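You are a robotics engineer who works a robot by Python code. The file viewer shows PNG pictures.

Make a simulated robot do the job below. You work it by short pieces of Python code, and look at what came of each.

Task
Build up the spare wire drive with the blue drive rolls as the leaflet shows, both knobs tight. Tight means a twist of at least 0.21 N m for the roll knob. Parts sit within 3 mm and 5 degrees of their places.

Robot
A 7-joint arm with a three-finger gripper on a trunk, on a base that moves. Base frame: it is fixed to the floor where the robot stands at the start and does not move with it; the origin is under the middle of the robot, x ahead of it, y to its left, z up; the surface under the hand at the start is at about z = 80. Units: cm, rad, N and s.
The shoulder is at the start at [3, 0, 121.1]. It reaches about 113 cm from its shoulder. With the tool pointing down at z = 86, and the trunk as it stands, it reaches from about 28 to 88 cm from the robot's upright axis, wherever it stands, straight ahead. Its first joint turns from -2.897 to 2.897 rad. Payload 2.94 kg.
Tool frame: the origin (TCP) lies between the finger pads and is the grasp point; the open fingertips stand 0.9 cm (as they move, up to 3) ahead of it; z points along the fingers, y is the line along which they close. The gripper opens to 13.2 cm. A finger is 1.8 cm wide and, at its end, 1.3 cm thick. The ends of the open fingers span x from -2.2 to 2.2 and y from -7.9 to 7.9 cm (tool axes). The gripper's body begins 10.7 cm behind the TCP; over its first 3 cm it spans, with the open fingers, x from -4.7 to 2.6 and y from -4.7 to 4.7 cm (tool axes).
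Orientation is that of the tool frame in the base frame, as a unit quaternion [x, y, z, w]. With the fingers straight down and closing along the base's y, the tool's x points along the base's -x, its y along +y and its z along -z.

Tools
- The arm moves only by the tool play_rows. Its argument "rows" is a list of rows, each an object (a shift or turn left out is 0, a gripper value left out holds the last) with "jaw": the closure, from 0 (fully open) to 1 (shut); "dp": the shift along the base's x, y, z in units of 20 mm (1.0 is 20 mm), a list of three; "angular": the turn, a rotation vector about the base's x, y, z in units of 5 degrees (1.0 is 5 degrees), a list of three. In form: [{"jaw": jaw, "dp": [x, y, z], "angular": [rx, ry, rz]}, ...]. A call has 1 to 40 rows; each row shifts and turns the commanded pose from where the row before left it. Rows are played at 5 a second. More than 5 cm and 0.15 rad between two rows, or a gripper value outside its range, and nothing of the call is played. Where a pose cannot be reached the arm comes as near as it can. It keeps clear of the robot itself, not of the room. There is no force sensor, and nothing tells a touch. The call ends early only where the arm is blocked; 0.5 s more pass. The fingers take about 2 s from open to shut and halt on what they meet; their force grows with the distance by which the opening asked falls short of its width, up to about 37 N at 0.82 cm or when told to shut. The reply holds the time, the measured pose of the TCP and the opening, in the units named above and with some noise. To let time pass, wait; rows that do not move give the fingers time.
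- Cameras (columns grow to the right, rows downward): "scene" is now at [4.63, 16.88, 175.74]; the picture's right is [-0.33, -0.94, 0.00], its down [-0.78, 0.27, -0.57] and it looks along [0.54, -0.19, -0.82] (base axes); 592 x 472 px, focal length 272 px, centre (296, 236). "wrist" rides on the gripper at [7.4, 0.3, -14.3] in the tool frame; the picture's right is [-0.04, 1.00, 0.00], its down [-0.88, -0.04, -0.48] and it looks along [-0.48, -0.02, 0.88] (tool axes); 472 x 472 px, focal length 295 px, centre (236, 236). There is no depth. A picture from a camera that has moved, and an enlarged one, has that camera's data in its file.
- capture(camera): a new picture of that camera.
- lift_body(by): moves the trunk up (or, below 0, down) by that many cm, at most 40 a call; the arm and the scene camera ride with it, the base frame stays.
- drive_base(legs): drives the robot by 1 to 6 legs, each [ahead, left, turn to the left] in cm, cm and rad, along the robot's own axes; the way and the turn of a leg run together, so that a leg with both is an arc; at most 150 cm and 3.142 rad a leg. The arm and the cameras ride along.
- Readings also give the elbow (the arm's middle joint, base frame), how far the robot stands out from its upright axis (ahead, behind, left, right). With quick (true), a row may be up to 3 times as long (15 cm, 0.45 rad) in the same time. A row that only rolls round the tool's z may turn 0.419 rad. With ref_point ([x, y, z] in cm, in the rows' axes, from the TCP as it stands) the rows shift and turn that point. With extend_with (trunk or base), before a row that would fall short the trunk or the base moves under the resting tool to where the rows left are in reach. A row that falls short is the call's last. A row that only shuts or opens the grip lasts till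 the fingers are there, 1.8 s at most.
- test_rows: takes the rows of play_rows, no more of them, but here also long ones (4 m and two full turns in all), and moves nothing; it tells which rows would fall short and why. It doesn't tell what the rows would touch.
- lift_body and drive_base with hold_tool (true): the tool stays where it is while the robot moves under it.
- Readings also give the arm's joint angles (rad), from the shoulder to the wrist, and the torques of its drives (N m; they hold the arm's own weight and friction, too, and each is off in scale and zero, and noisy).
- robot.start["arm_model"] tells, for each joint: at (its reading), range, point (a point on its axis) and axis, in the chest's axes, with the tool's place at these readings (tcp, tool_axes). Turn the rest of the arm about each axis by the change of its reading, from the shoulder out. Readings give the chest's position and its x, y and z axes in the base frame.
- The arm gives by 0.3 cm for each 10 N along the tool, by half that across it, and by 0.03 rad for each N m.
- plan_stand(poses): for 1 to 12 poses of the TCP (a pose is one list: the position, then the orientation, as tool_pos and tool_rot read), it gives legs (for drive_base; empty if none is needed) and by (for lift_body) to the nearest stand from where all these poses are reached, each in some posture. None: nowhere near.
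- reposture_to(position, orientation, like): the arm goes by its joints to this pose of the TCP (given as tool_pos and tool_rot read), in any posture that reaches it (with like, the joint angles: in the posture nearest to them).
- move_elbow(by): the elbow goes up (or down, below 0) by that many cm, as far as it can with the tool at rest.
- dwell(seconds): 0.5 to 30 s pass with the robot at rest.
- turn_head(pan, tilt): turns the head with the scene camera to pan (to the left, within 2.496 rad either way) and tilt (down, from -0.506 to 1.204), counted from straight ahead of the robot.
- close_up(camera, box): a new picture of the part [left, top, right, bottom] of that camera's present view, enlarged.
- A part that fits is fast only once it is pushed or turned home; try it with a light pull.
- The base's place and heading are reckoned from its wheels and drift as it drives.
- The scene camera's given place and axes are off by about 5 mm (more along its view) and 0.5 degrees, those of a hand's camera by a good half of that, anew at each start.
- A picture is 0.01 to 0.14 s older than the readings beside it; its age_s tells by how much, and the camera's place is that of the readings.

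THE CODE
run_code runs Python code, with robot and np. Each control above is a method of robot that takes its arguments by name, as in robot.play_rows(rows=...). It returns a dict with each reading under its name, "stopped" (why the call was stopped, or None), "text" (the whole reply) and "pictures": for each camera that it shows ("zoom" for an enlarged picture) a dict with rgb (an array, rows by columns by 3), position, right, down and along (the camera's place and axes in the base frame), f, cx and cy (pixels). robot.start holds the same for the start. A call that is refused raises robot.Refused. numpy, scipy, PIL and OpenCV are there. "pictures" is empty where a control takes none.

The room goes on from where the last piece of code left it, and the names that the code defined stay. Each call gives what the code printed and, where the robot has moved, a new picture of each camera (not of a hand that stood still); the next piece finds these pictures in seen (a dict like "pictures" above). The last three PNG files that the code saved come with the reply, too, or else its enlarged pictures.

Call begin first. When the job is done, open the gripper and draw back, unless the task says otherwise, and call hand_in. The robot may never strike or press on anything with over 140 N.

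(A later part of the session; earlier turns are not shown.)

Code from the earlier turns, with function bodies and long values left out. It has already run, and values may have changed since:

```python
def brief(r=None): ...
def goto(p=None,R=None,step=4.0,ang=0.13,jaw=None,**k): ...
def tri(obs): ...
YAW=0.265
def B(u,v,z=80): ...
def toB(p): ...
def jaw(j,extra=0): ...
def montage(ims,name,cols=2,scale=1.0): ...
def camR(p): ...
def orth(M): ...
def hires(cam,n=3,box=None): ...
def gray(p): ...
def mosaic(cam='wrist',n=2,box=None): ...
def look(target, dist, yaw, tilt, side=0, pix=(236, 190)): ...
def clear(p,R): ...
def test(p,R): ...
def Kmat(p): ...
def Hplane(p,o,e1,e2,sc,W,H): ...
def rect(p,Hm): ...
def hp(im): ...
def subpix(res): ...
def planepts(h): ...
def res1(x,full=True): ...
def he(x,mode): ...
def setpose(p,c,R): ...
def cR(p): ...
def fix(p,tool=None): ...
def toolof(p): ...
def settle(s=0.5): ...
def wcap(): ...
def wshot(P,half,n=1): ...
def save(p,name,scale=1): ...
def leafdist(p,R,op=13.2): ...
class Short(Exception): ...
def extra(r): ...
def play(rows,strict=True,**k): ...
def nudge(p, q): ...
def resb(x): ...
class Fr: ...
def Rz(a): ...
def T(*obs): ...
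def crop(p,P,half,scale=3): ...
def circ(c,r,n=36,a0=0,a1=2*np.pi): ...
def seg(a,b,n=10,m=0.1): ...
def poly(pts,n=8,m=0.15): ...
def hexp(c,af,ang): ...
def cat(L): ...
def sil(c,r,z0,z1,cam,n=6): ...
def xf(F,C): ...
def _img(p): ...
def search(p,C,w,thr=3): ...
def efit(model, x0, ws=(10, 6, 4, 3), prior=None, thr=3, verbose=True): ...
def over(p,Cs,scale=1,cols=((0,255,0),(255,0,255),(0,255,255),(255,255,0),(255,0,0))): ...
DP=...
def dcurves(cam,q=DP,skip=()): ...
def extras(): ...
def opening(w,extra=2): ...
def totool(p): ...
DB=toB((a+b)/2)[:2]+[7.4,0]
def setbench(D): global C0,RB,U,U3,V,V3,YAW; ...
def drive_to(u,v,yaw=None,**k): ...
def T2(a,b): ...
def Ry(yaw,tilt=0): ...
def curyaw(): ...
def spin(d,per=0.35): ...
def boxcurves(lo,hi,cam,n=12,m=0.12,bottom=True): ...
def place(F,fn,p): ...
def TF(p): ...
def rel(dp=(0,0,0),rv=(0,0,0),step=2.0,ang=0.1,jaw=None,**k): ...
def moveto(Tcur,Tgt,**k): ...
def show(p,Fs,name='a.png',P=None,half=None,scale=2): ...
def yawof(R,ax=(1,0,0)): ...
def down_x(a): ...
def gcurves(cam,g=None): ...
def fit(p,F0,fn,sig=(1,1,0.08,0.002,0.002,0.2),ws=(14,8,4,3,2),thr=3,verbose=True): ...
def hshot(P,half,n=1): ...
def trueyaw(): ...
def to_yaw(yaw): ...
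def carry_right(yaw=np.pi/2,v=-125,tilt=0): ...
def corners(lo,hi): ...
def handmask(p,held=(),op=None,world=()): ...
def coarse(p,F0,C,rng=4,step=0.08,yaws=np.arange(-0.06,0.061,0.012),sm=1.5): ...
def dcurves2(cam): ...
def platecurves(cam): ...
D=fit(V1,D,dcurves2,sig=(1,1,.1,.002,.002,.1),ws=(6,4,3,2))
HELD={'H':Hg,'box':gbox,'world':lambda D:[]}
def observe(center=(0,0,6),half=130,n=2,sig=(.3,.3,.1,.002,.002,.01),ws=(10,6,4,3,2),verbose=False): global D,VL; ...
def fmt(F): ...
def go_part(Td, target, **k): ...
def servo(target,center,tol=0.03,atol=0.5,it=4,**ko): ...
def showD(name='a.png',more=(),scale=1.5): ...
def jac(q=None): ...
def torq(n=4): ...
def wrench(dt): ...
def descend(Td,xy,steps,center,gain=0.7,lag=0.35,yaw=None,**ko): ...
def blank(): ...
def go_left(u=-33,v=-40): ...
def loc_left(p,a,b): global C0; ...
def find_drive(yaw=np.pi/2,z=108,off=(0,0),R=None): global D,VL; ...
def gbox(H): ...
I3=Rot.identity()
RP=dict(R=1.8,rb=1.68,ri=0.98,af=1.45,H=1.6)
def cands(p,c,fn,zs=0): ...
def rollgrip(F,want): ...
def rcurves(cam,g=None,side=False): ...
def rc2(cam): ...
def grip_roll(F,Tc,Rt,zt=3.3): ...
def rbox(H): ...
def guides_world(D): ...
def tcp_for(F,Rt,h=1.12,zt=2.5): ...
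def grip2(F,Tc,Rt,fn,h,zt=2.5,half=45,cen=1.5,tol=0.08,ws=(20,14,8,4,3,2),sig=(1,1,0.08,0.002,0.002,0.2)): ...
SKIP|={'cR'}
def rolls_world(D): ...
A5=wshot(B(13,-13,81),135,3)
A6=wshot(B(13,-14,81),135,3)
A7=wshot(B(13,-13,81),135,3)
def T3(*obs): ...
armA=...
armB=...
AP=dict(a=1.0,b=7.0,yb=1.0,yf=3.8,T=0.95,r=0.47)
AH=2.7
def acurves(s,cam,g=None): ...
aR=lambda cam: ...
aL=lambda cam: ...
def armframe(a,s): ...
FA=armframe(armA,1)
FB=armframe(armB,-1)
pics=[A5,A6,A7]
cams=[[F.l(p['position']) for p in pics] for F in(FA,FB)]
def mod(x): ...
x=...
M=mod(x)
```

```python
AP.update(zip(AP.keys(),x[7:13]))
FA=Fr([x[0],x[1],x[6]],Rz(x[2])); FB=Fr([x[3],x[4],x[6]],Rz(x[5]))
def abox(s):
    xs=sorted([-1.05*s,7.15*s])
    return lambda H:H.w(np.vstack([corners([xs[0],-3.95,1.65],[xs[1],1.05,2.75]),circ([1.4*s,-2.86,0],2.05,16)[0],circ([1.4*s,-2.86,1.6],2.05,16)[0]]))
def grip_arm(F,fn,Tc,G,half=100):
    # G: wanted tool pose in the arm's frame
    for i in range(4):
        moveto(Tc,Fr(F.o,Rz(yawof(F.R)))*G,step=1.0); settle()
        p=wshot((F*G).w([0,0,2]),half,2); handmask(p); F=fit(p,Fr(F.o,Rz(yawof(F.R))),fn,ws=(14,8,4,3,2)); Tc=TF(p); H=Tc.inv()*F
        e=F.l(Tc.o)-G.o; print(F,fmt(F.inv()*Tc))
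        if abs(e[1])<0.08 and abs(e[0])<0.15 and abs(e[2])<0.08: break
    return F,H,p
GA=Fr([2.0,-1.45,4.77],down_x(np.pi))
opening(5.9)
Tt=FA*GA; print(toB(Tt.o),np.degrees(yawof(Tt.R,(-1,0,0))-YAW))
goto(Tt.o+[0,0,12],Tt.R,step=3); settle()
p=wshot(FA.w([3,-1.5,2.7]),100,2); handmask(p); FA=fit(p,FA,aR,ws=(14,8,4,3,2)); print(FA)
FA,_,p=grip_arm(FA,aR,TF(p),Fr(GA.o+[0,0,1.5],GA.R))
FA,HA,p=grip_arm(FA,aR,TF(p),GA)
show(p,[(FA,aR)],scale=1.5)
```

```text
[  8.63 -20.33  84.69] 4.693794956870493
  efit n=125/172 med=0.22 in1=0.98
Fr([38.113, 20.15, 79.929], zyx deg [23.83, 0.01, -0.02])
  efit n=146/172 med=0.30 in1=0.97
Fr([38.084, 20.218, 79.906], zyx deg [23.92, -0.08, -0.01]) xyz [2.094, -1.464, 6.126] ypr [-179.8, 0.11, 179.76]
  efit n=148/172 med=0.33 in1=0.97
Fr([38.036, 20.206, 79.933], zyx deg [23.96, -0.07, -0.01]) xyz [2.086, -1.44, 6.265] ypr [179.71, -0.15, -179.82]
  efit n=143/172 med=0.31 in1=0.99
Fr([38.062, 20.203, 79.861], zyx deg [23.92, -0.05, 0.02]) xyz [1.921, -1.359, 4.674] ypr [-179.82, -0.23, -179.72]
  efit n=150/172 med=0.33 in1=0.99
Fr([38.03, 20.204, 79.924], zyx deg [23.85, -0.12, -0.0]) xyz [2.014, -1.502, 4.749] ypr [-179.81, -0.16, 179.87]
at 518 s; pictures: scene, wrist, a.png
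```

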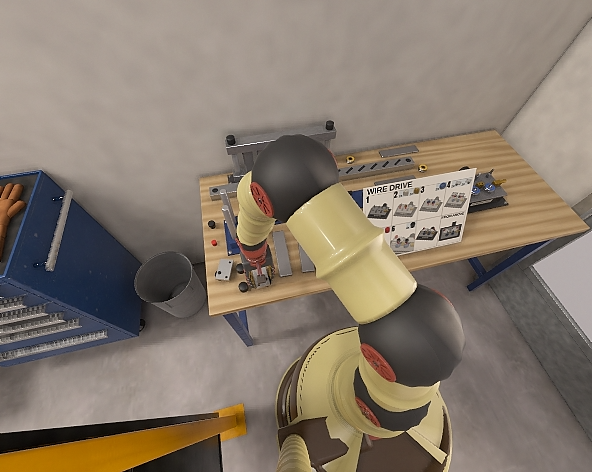

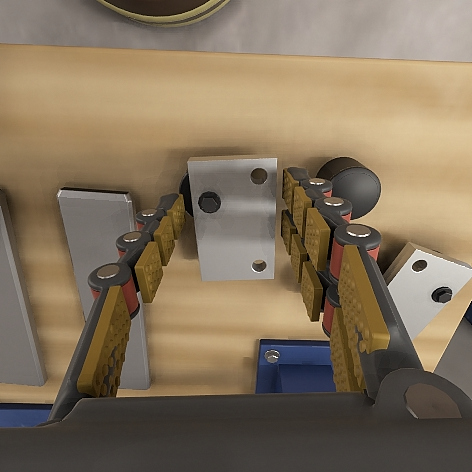

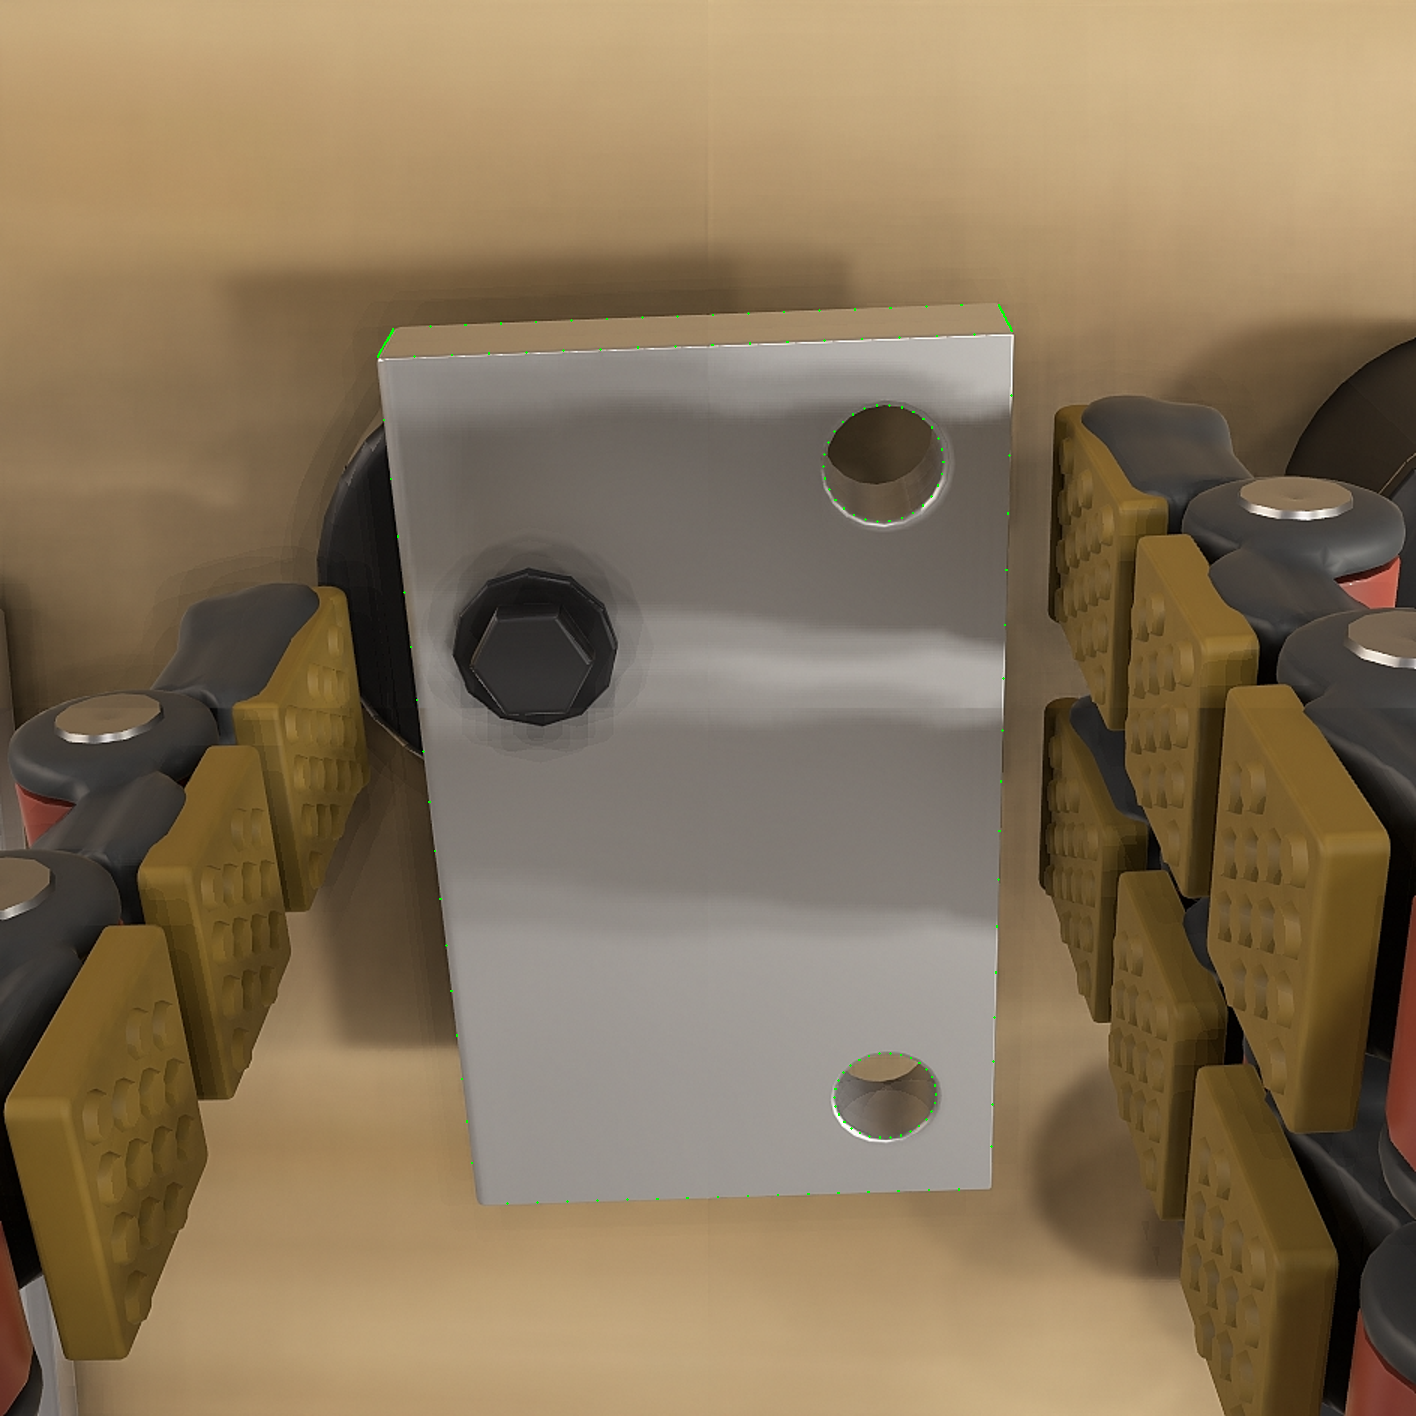

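```python
opening(5.4,1); opening(5.05,1); r=jaw(1.0,2); brief()
def inhand(H,fn,P=(0,0,2),half=100,n=2,sig=(.2,.2,.1,.03,.03,.05),ws=(14,8,4,3,2)):
    p=wshot(TF(wcap()).w(P),half,n); handmask(p); m=p['mask']; p=totool(p); H=fit(p,H,fn,sig=sig,ws=ws); print('in hand',H); return H,p
print(HA); HA1,p=inhand(HA,aR)
rel([0,0,2],step=0.7); settle(); HA2,p=inhand(HA1,aR); show(p,[(HA2,aR)],scale=1.5)
```

```text
t 521.4 pos [40.46, 19.85, 84.75] q [-0.209, 0.978, 0.001, 0.0] open 4.89 stopped None
Fr([1.996, 1.498, 4.758], zyx deg [-179.81, 0.16, 179.87])
  efit n=136/172 med=0.29 in1=0.98
in hand Fr([2.02, 1.395, 4.814], zyx deg [179.99, -0.06, 179.95])
  efit n=119/172 med=0.34 in1=0.97
in hand Fr([2.032, 1.394, 4.796], zyx deg [179.98, -0.2, 179.92])
at 523 s; pictures: scene, wrist, a.png
```

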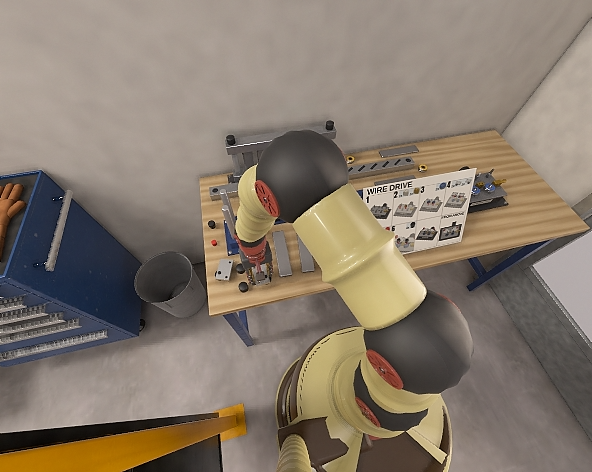

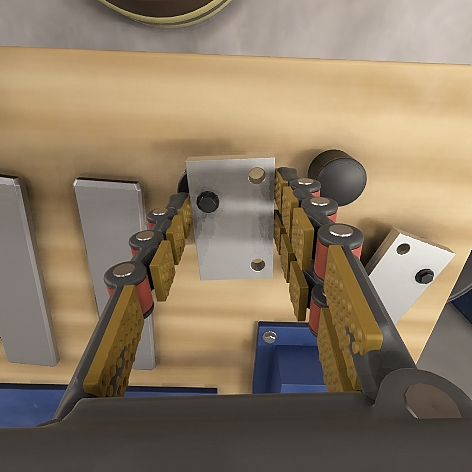

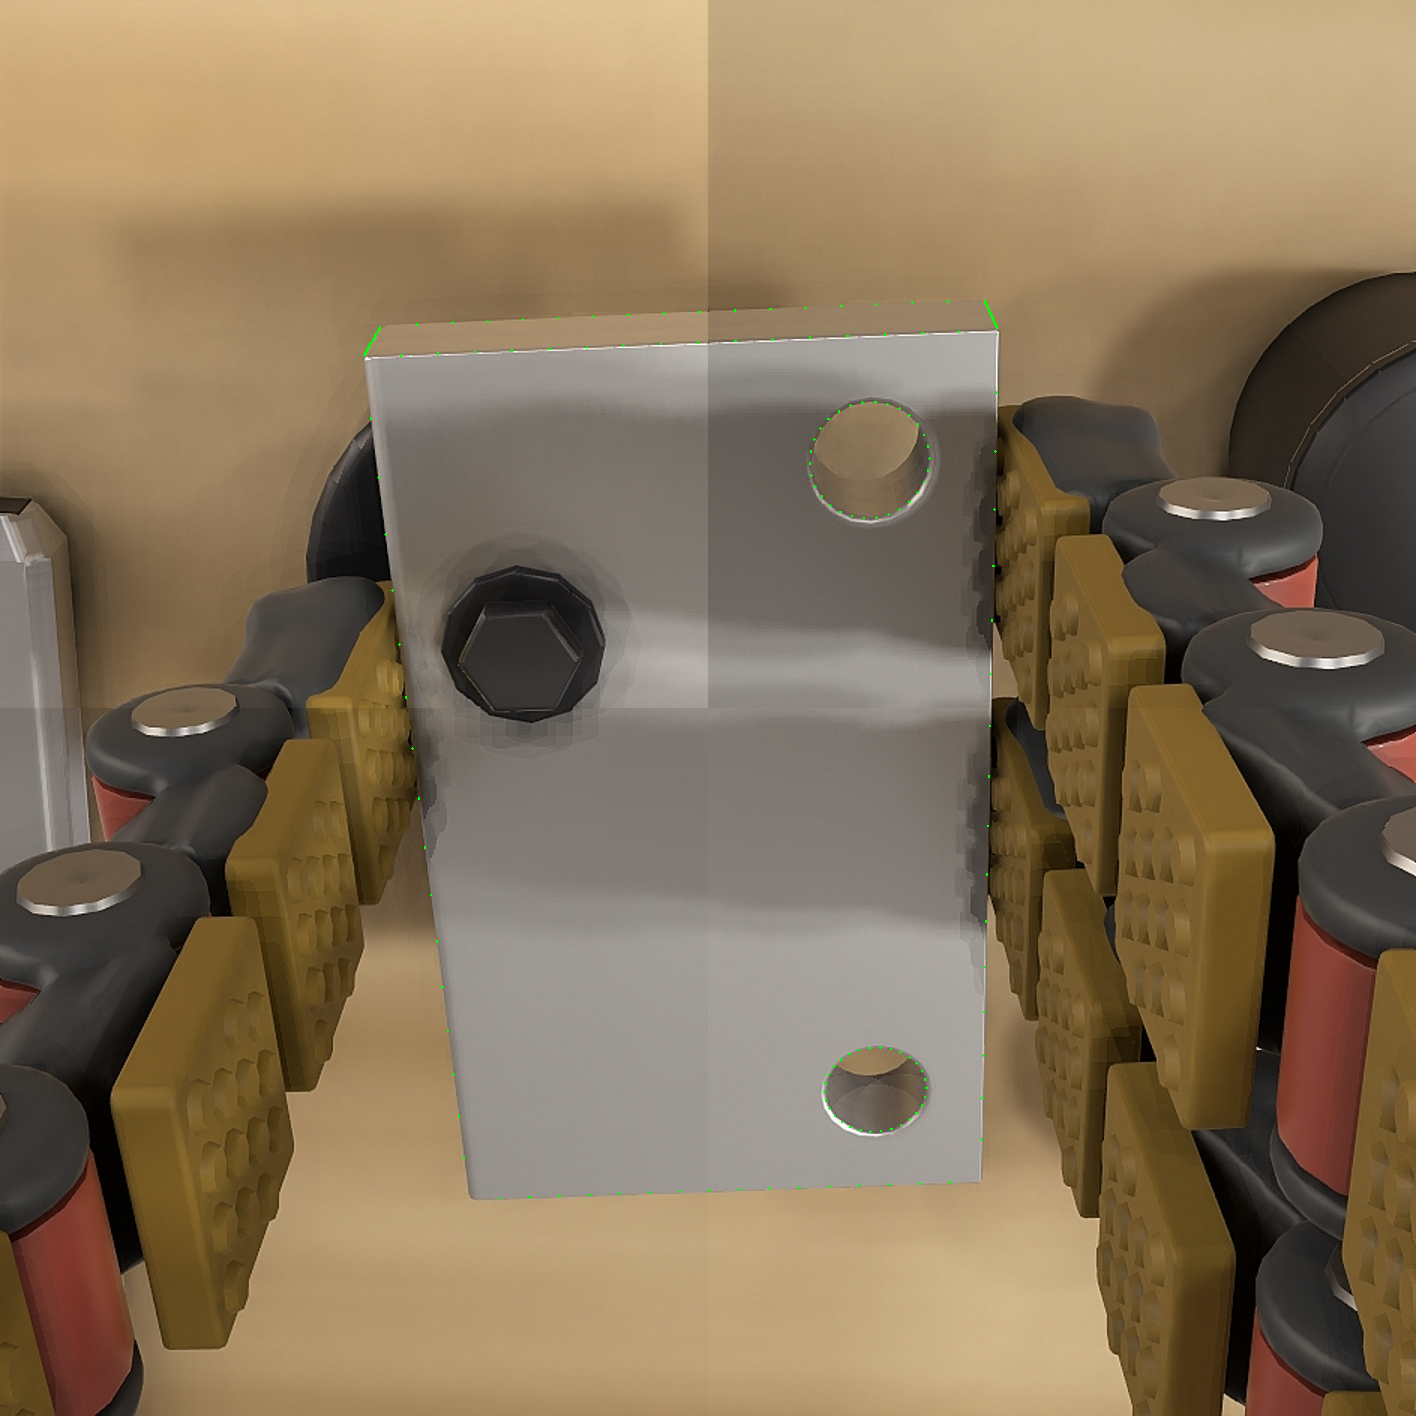

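```python
HA=HA2; HELD.update(H=HA,box=abox(1))
rel([0,0,6],step=1.5); goto(B(8,-22,105),step=3)
carry_right(-np.pi/2)
ROLLS={-1:Fr([-3.635,-2.03,6.15],Rz(np.pi/2)),1:Fr([3.565,-2.07,6.15],Rz(np.pi/2))}
def rollcurves(cam): return cat([xf(F,cat([circ([0,0,1.6],RP['ri'],24,),circ([0,0,1.6],RP['rbl'],40)])) for F in ROLLS.values()])
def find_drive(yaw=np.pi/2,z=108,off=(0,0),R=None,more=None):
    global D,VL
    goto(B(DB[0]+off[0],DB[1]+off[1],z),Ry(yaw) if R is None else R); settle()
    Dp=Fr(B(*DB,79.96),Rz(YAW-np.pi/2)); p=wshot(Dp.w([0,0,6]),130,2)
    handmask(p,[HELD['box'](HELD['H'])] if HELD['H'] is not None else [])
    cam=Dp.l(p['position']); D=coarse(p,Dp,cat([dcurves2(cam),platecurves(cam),rollcurves(cam)]))
    D=fit(p,D,dcurves2,sig=(1,1,.1,.002,.002,.1),ws=(6,4,3,2)); VL=p; print(D); setbench(D)
    return D.inv()*TF(p)
Td=find_drive(-np.pi/2,z=110,off=(0,-6))
over(VL,[place(D,dcurves2,VL),place(D,platecurves,VL),place(D,rollcurves,VL)],1.5).save('b.png')
```

```text
[-0.063, -0.101, 0.433, 1.752, -0.002, 1.052, 1.653]
base [37.98, -93.95, 0.387] [ -31.33 -126.77    0.  ] None []
  coarse [ 0.47  1.12 -0.8   0.01]
  efit n=237/384 med=0.13 in1=0.97
Fr([91.989, -67.658, 79.994], zyx deg [-69.88, 0.05, -0.1])
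at 537 s; pictures: scene, wrist, b.png
```

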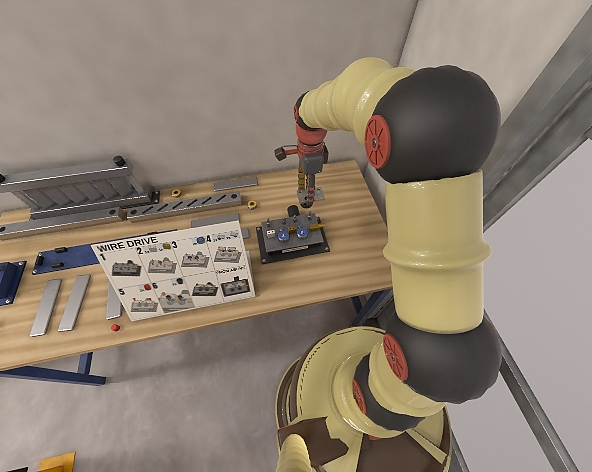

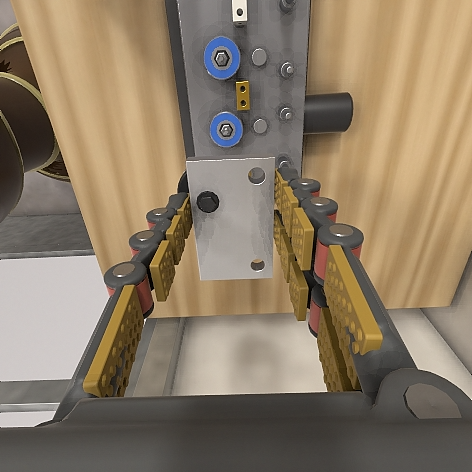

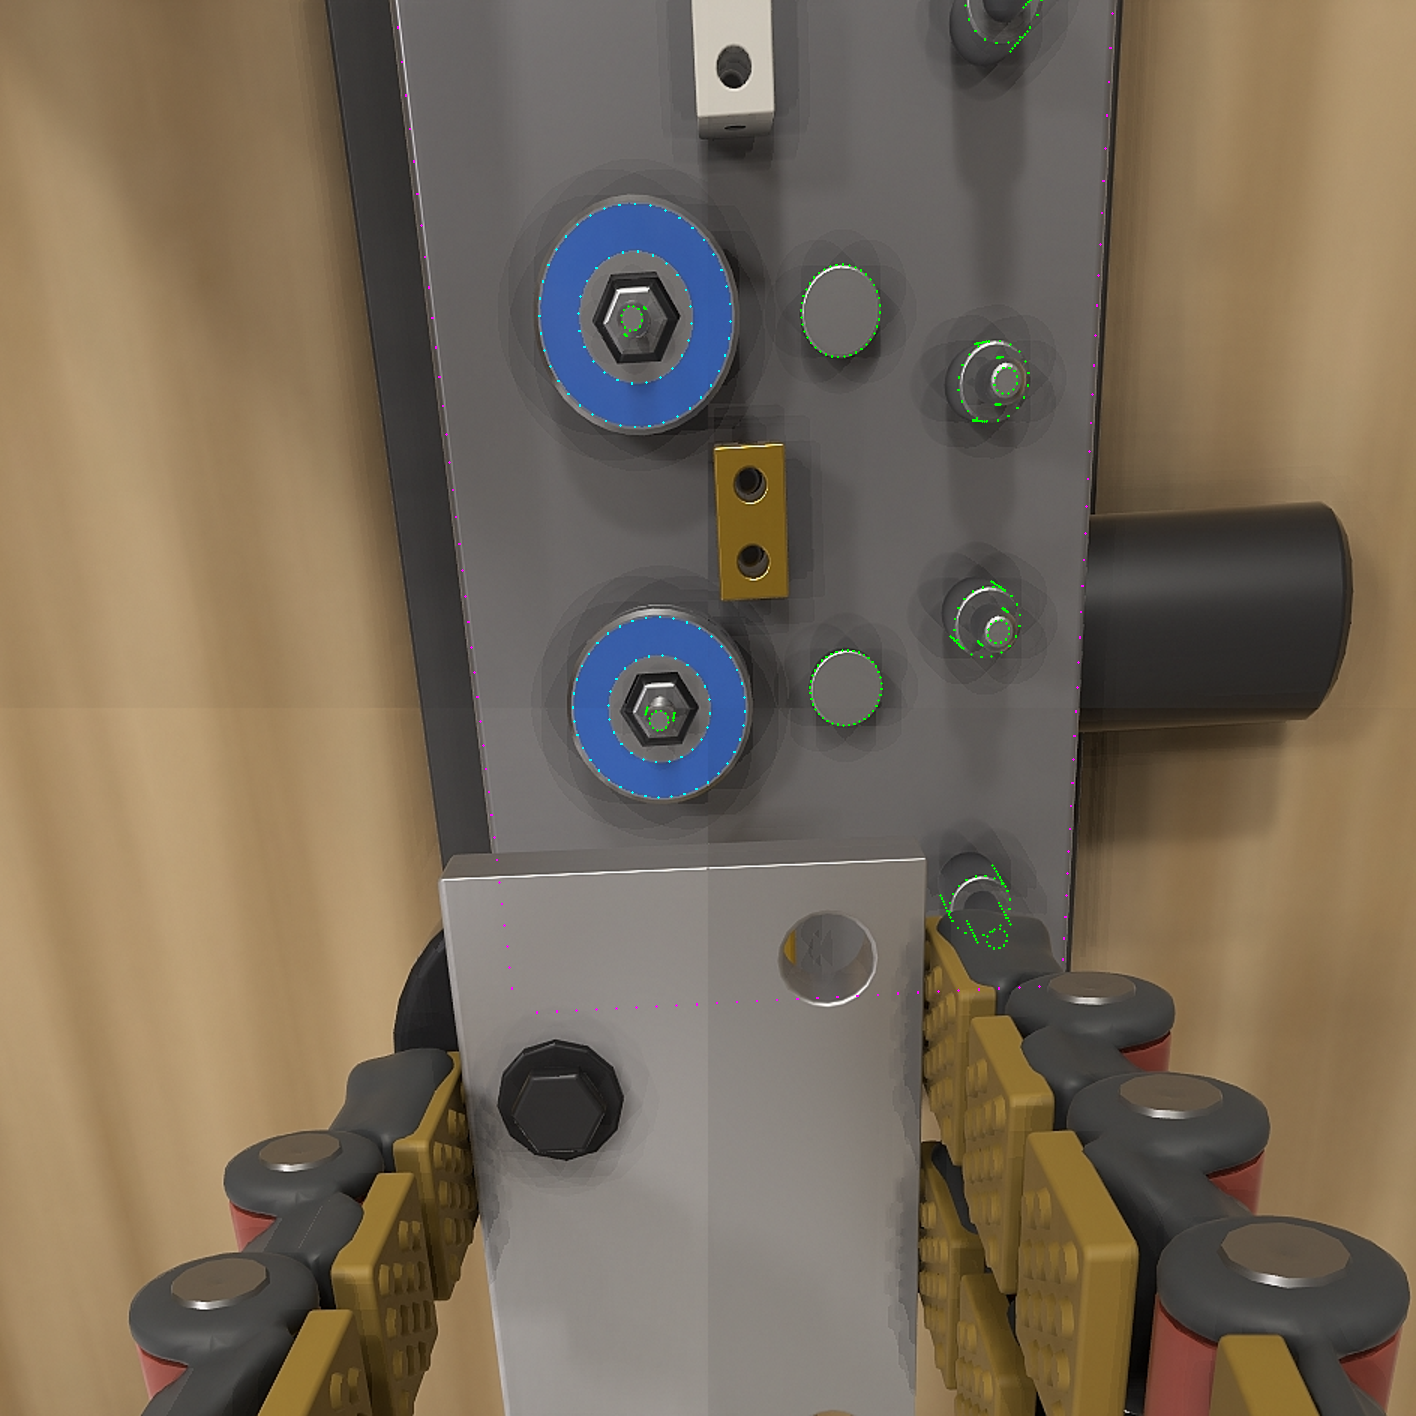

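```python
for s in(-1,1):
    F=fit(VL,D*ROLLS[s],rc2,sig=(.1,.1,.02,.001,.001,.05),ws=(4,3,2)); Fl=D.inv()*F; ROLLS[s]=Fr(Fl.o,Rz(yawof(Fl.R))); print(ROLLS[s])
_dc2=dcurves2
EXTRA=[rollcurves]
def dcurves2(cam): return cat([_dc2(cam)]+[e(cam) for e in EXTRA])
HA,p=inhand(HA,aR); HELD['H']=HA
yp=DP['yp']
go_part(Td,Fr([2.2,yp,12.5],I3),step=2.5); settle()
kw=dict(half=150,n=3)
Td=observe((-0.5,1.5,7),verbose=True,ws=(14,10,6,4,3,2),**kw); print(fmt(Td*HA))
go_part(Td,Fr([2.2,yp,9.0],I3),step=1.0)
Td=servo(Fr([2.2,yp,9.0],I3),(-0.5,1.5,7),tol=0.05,atol=0.5,it=3,verbose=True,**kw)
showD(more=[(D*Td*HA,aR)],scale=1)
```

```text
efit n=166/180 med=0.10 in1=0.93
Fr([-3.65, -2.013, 6.155], zyx deg [89.86, 0.0, 0.0])
  efit n=157/180 med=0.11 in1=0.92
Fr([3.555, -2.071, 6.157], zyx deg [89.92, 0.0, 0.0])
  efit n=109/172 med=0.18 in1=0.98
in hand Fr([2.016, 1.393, 4.824], zyx deg [-179.98, 0.07, 179.81])
  efit n=260/512 med=0.18 in1=0.92
xyz [2.347, 4.978, 12.48] ypr [-0.13, 0.32, 0.12]
  efit n=208/512 med=0.18 in1=0.90
 part xyz [2.198, 4.808, 9.049] ypr [-0.13, -0.26, -0.1]
  efit n=202/512 med=0.19 in1=0.93
 part xyz [2.148, 4.911, 9.061] ypr [-0.14, 0.21, -0.01]
  efit n=203/512 med=0.20 in1=0.93
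 part xyz [2.21, 4.839, 8.966] ypr [0.38, 0.14, -0.09]
  efit n=210/512 med=0.20 in1=0.92
 part xyz [2.237, 4.934, 9.021] ypr [-0.14, 0.13, -0.08]
at 545 s; pictures: scene, wrist, a.png
```

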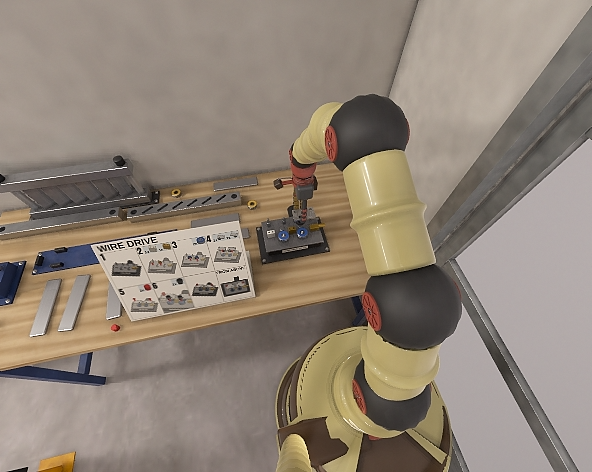

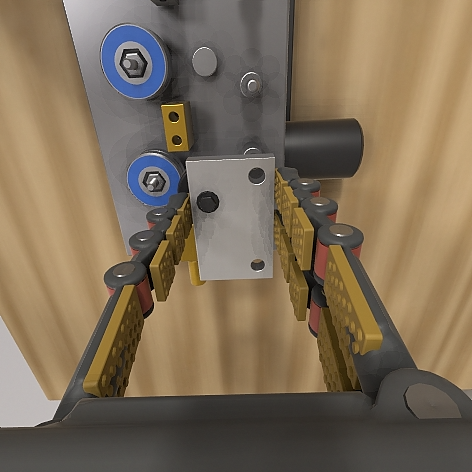

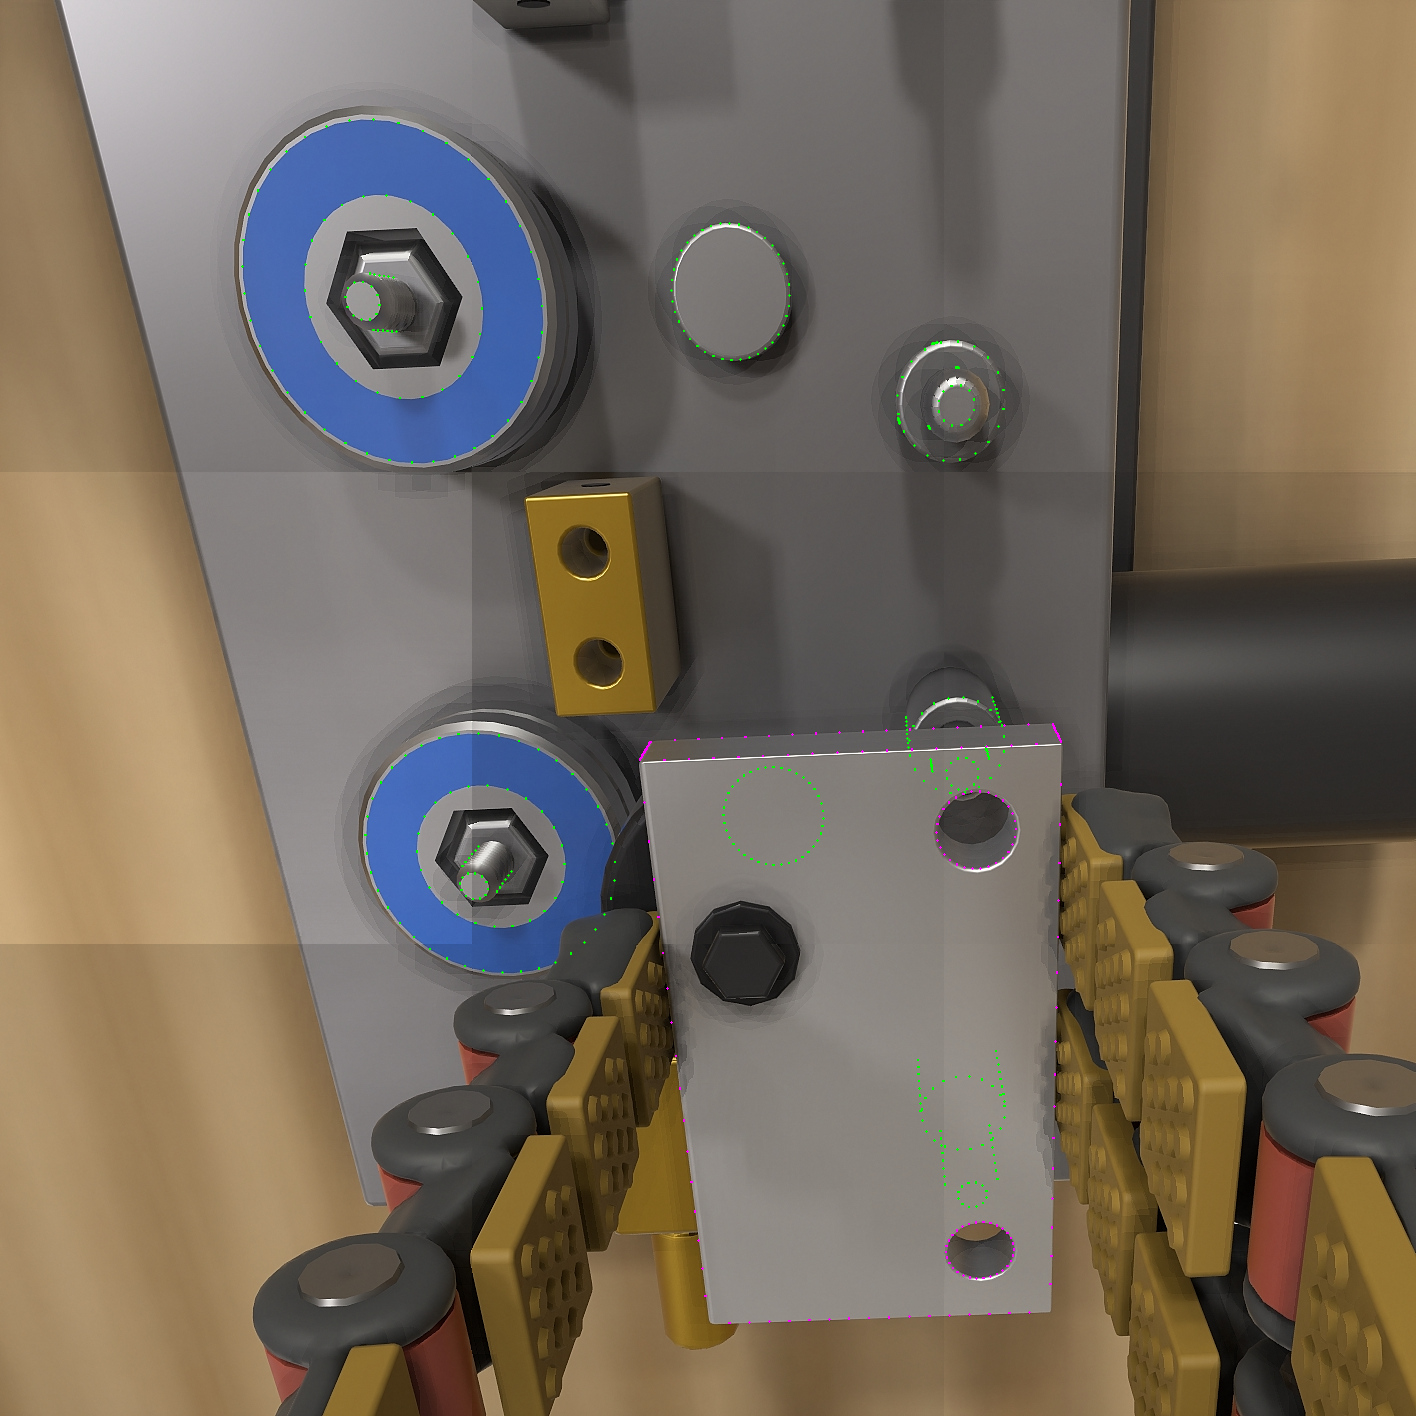

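```python
Td=descend(Td,(2.2,yp+0.01),[0.36]*8+[0.15]*4,(-0.5,1.5,7),lag=0.28,**kw)
Hn,p=inhand(HA,aR); show(p,[(Hn,aR)],scale=1.5)
```

```text
cmd z 8.66 xyz [2.213, 4.906, 8.683] ypr [-0.13, 0.12, -0.07] F [0.1 0.4 0.1]
 cmd z 8.30 xyz [2.193, 4.875, 8.344] ypr [-0.14, 0.13, -0.07] F [-0.  -0.   0.1]
 cmd z 7.94 xyz [2.182, 4.961, 7.986] ypr [-0.14, 0.15, -0.08] F [ 0.1 -0.5  0.3]
 cmd z 7.58 xyz [2.163, 4.934, 7.66] ypr [-0.14, 0.14, -0.06] F [ 0.2 -0.6  0.5]
 cmd z 7.22 xyz [2.243, 4.912, 7.298] ypr [-0.13, 0.1, -0.07] F [ 0.1 -0.7  0.3]
 cmd z 6.86 xyz [2.251, 4.961, 6.991] ypr [-0.13, 0.14, -0.03] F [ 0.1 -0.3  0.3]
 cmd z 6.50 xyz [2.229, 4.929, 6.529] ypr [-0.14, 0.13, -0.11] F [-0.  -0.9  0.4]
 cmd z 6.14 xyz [2.165, 4.899, 6.194] ypr [-0.14, 0.12, -0.06] F [ 0.  -1.7  0.8]
 cmd z 5.99 xyz [2.181, 4.905, 6.093] ypr [-0.14, -0.14, 0.02] F [-0.1 -1.7 -0.5]
 cmd z 5.84 xyz [2.17, 4.928, 6.08] ypr [-0.16, -0.23, 0.12] F [ 0.1 -1.7 -5. ]
 cmd z 5.69 xyz [2.208, 4.971, 6.086] ypr [-0.09, -0.17, 0.24] F [-0.5 -2.3 -6.8]
 lagging
  efit n=107/172 med=0.24 in1=0.96
in hand Fr([2.007, 1.393, 4.835], zyx deg [179.97, 0.27, 179.86])
at 564 s; pictures: scene, wrist, a.png
```

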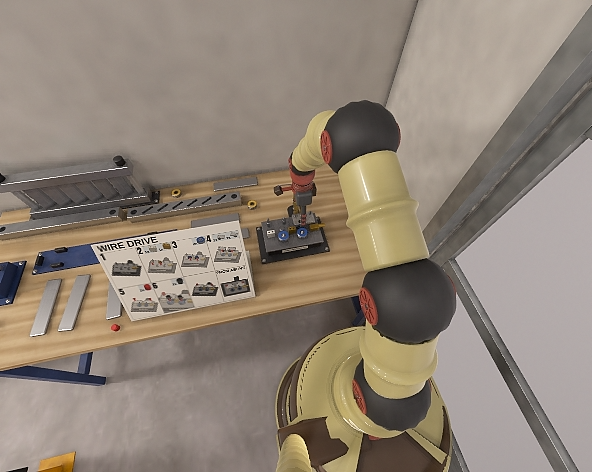

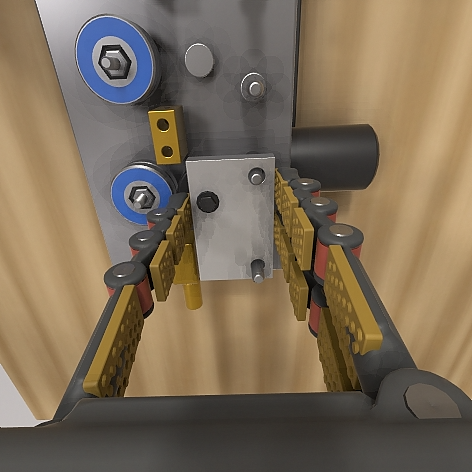

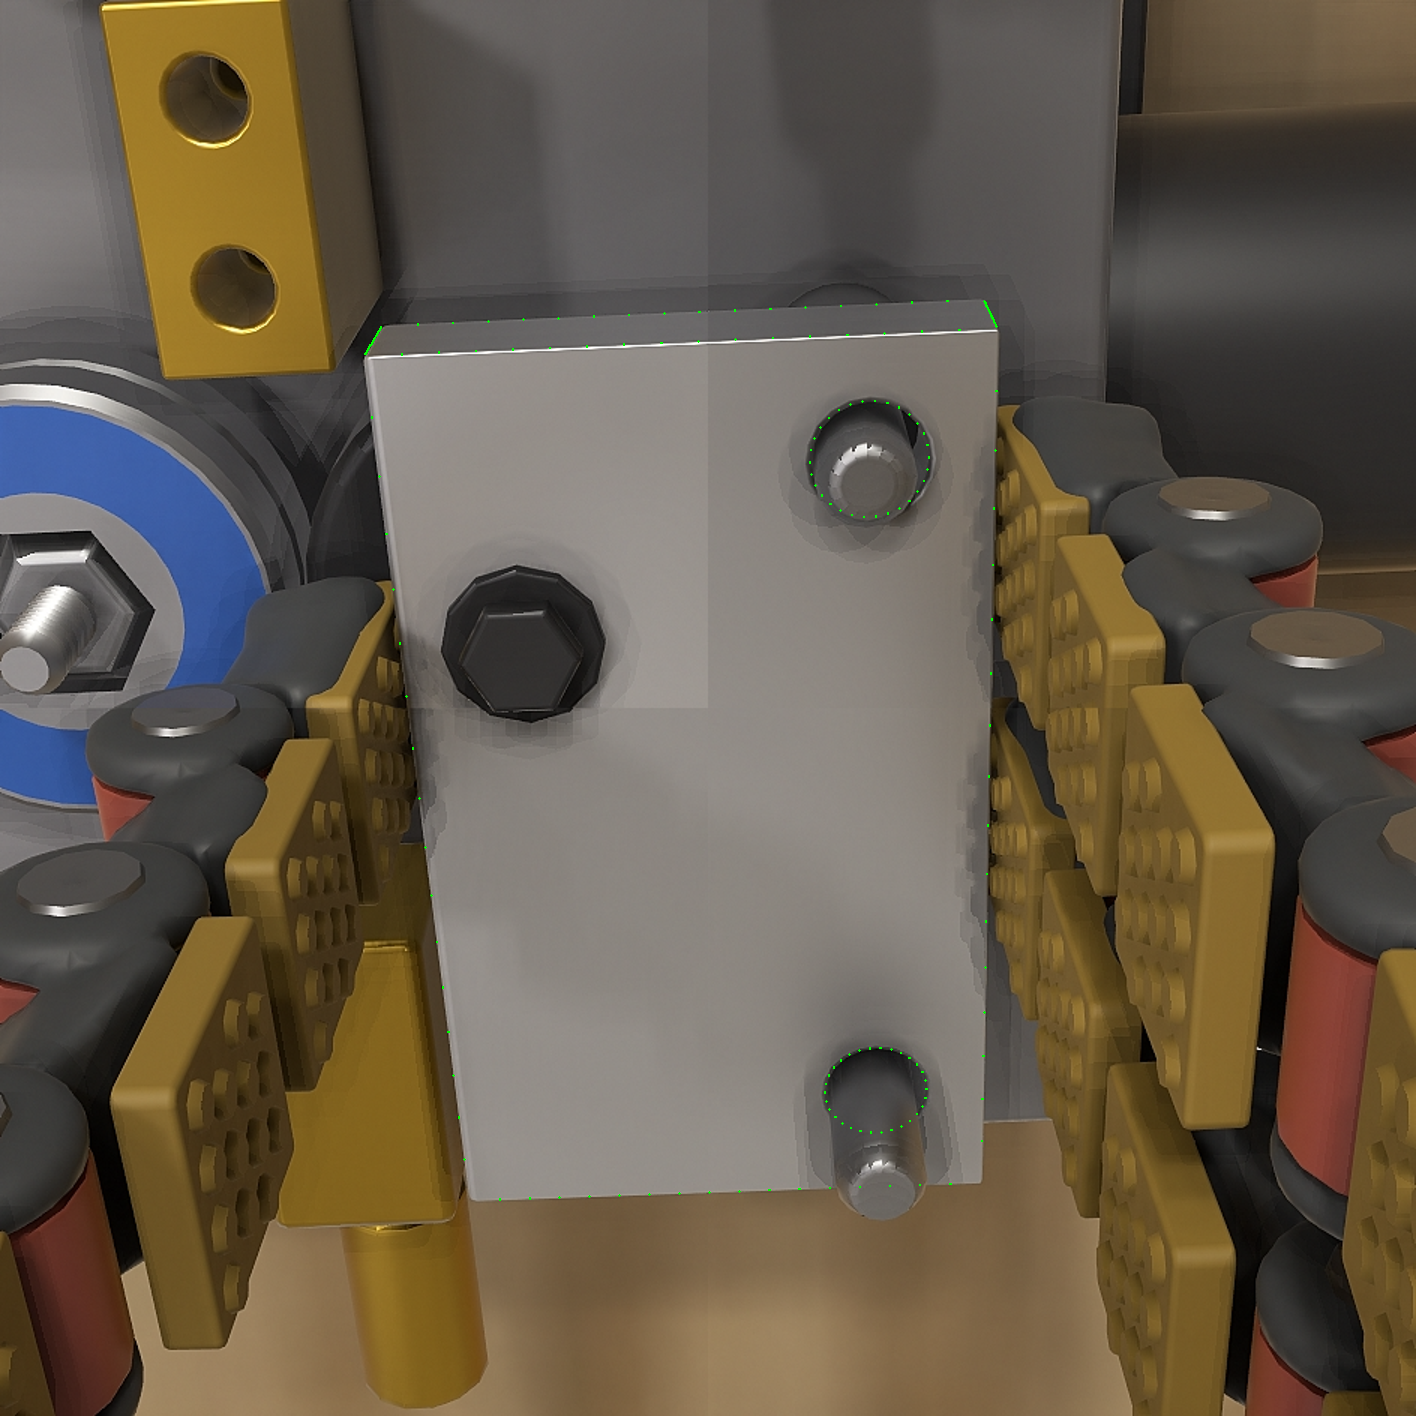

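```python
rel([0,0,0.35],step=0.3); opening(5.55,2); rel([0,0,3],step=1); rel([0,0,6],step=3); HELD['H']=None
opening(9); settle()
SKIP|={'dR','p3','p4'}
ARMS={1:Fr([2.2,yp,6.09],I3)}
def placed_world(D): return guides_world(D)+[abox(s)(D*F) for s,F in ARMS.items()]
HELD['world']=placed_world
Td=observe((1,1.5,7),verbose=True,ws=(14,10,6,4,3,2),**kw)
handmask(VL); F=fit(VL,D*ARMS[1],aR,sig=(.1,.1,.1,.002,.002,.02),ws=(8,4,3,2)); print(D.inv()*F); ARMS[1]=D.inv()*F
showD(more=[(F,aR)],scale=1)
goto(B(27,-122,118)); to_yaw(0); opening(13.2)
go_left(-36,-42)
goto(B(8,-22,110),Ry(0)); goto(B(8,-14,102),Ry(0)); settle()
A5=wshot(B(13,-13,81),135,2); save(A5,'b.png',1.5)
```

```text
efit n=219/344 med=0.15 in1=0.98
  efit n=137/172 med=0.36 in1=0.96
Fr([2.203, 4.847, 6.083], zyx deg [-0.07, -0.09, 0.06])
base [5.22, -16.15, 0.358] [-36.26 -40.53   0.  ] None []
at 587 s; pictures: scene, wrist, a.png, b.png
```

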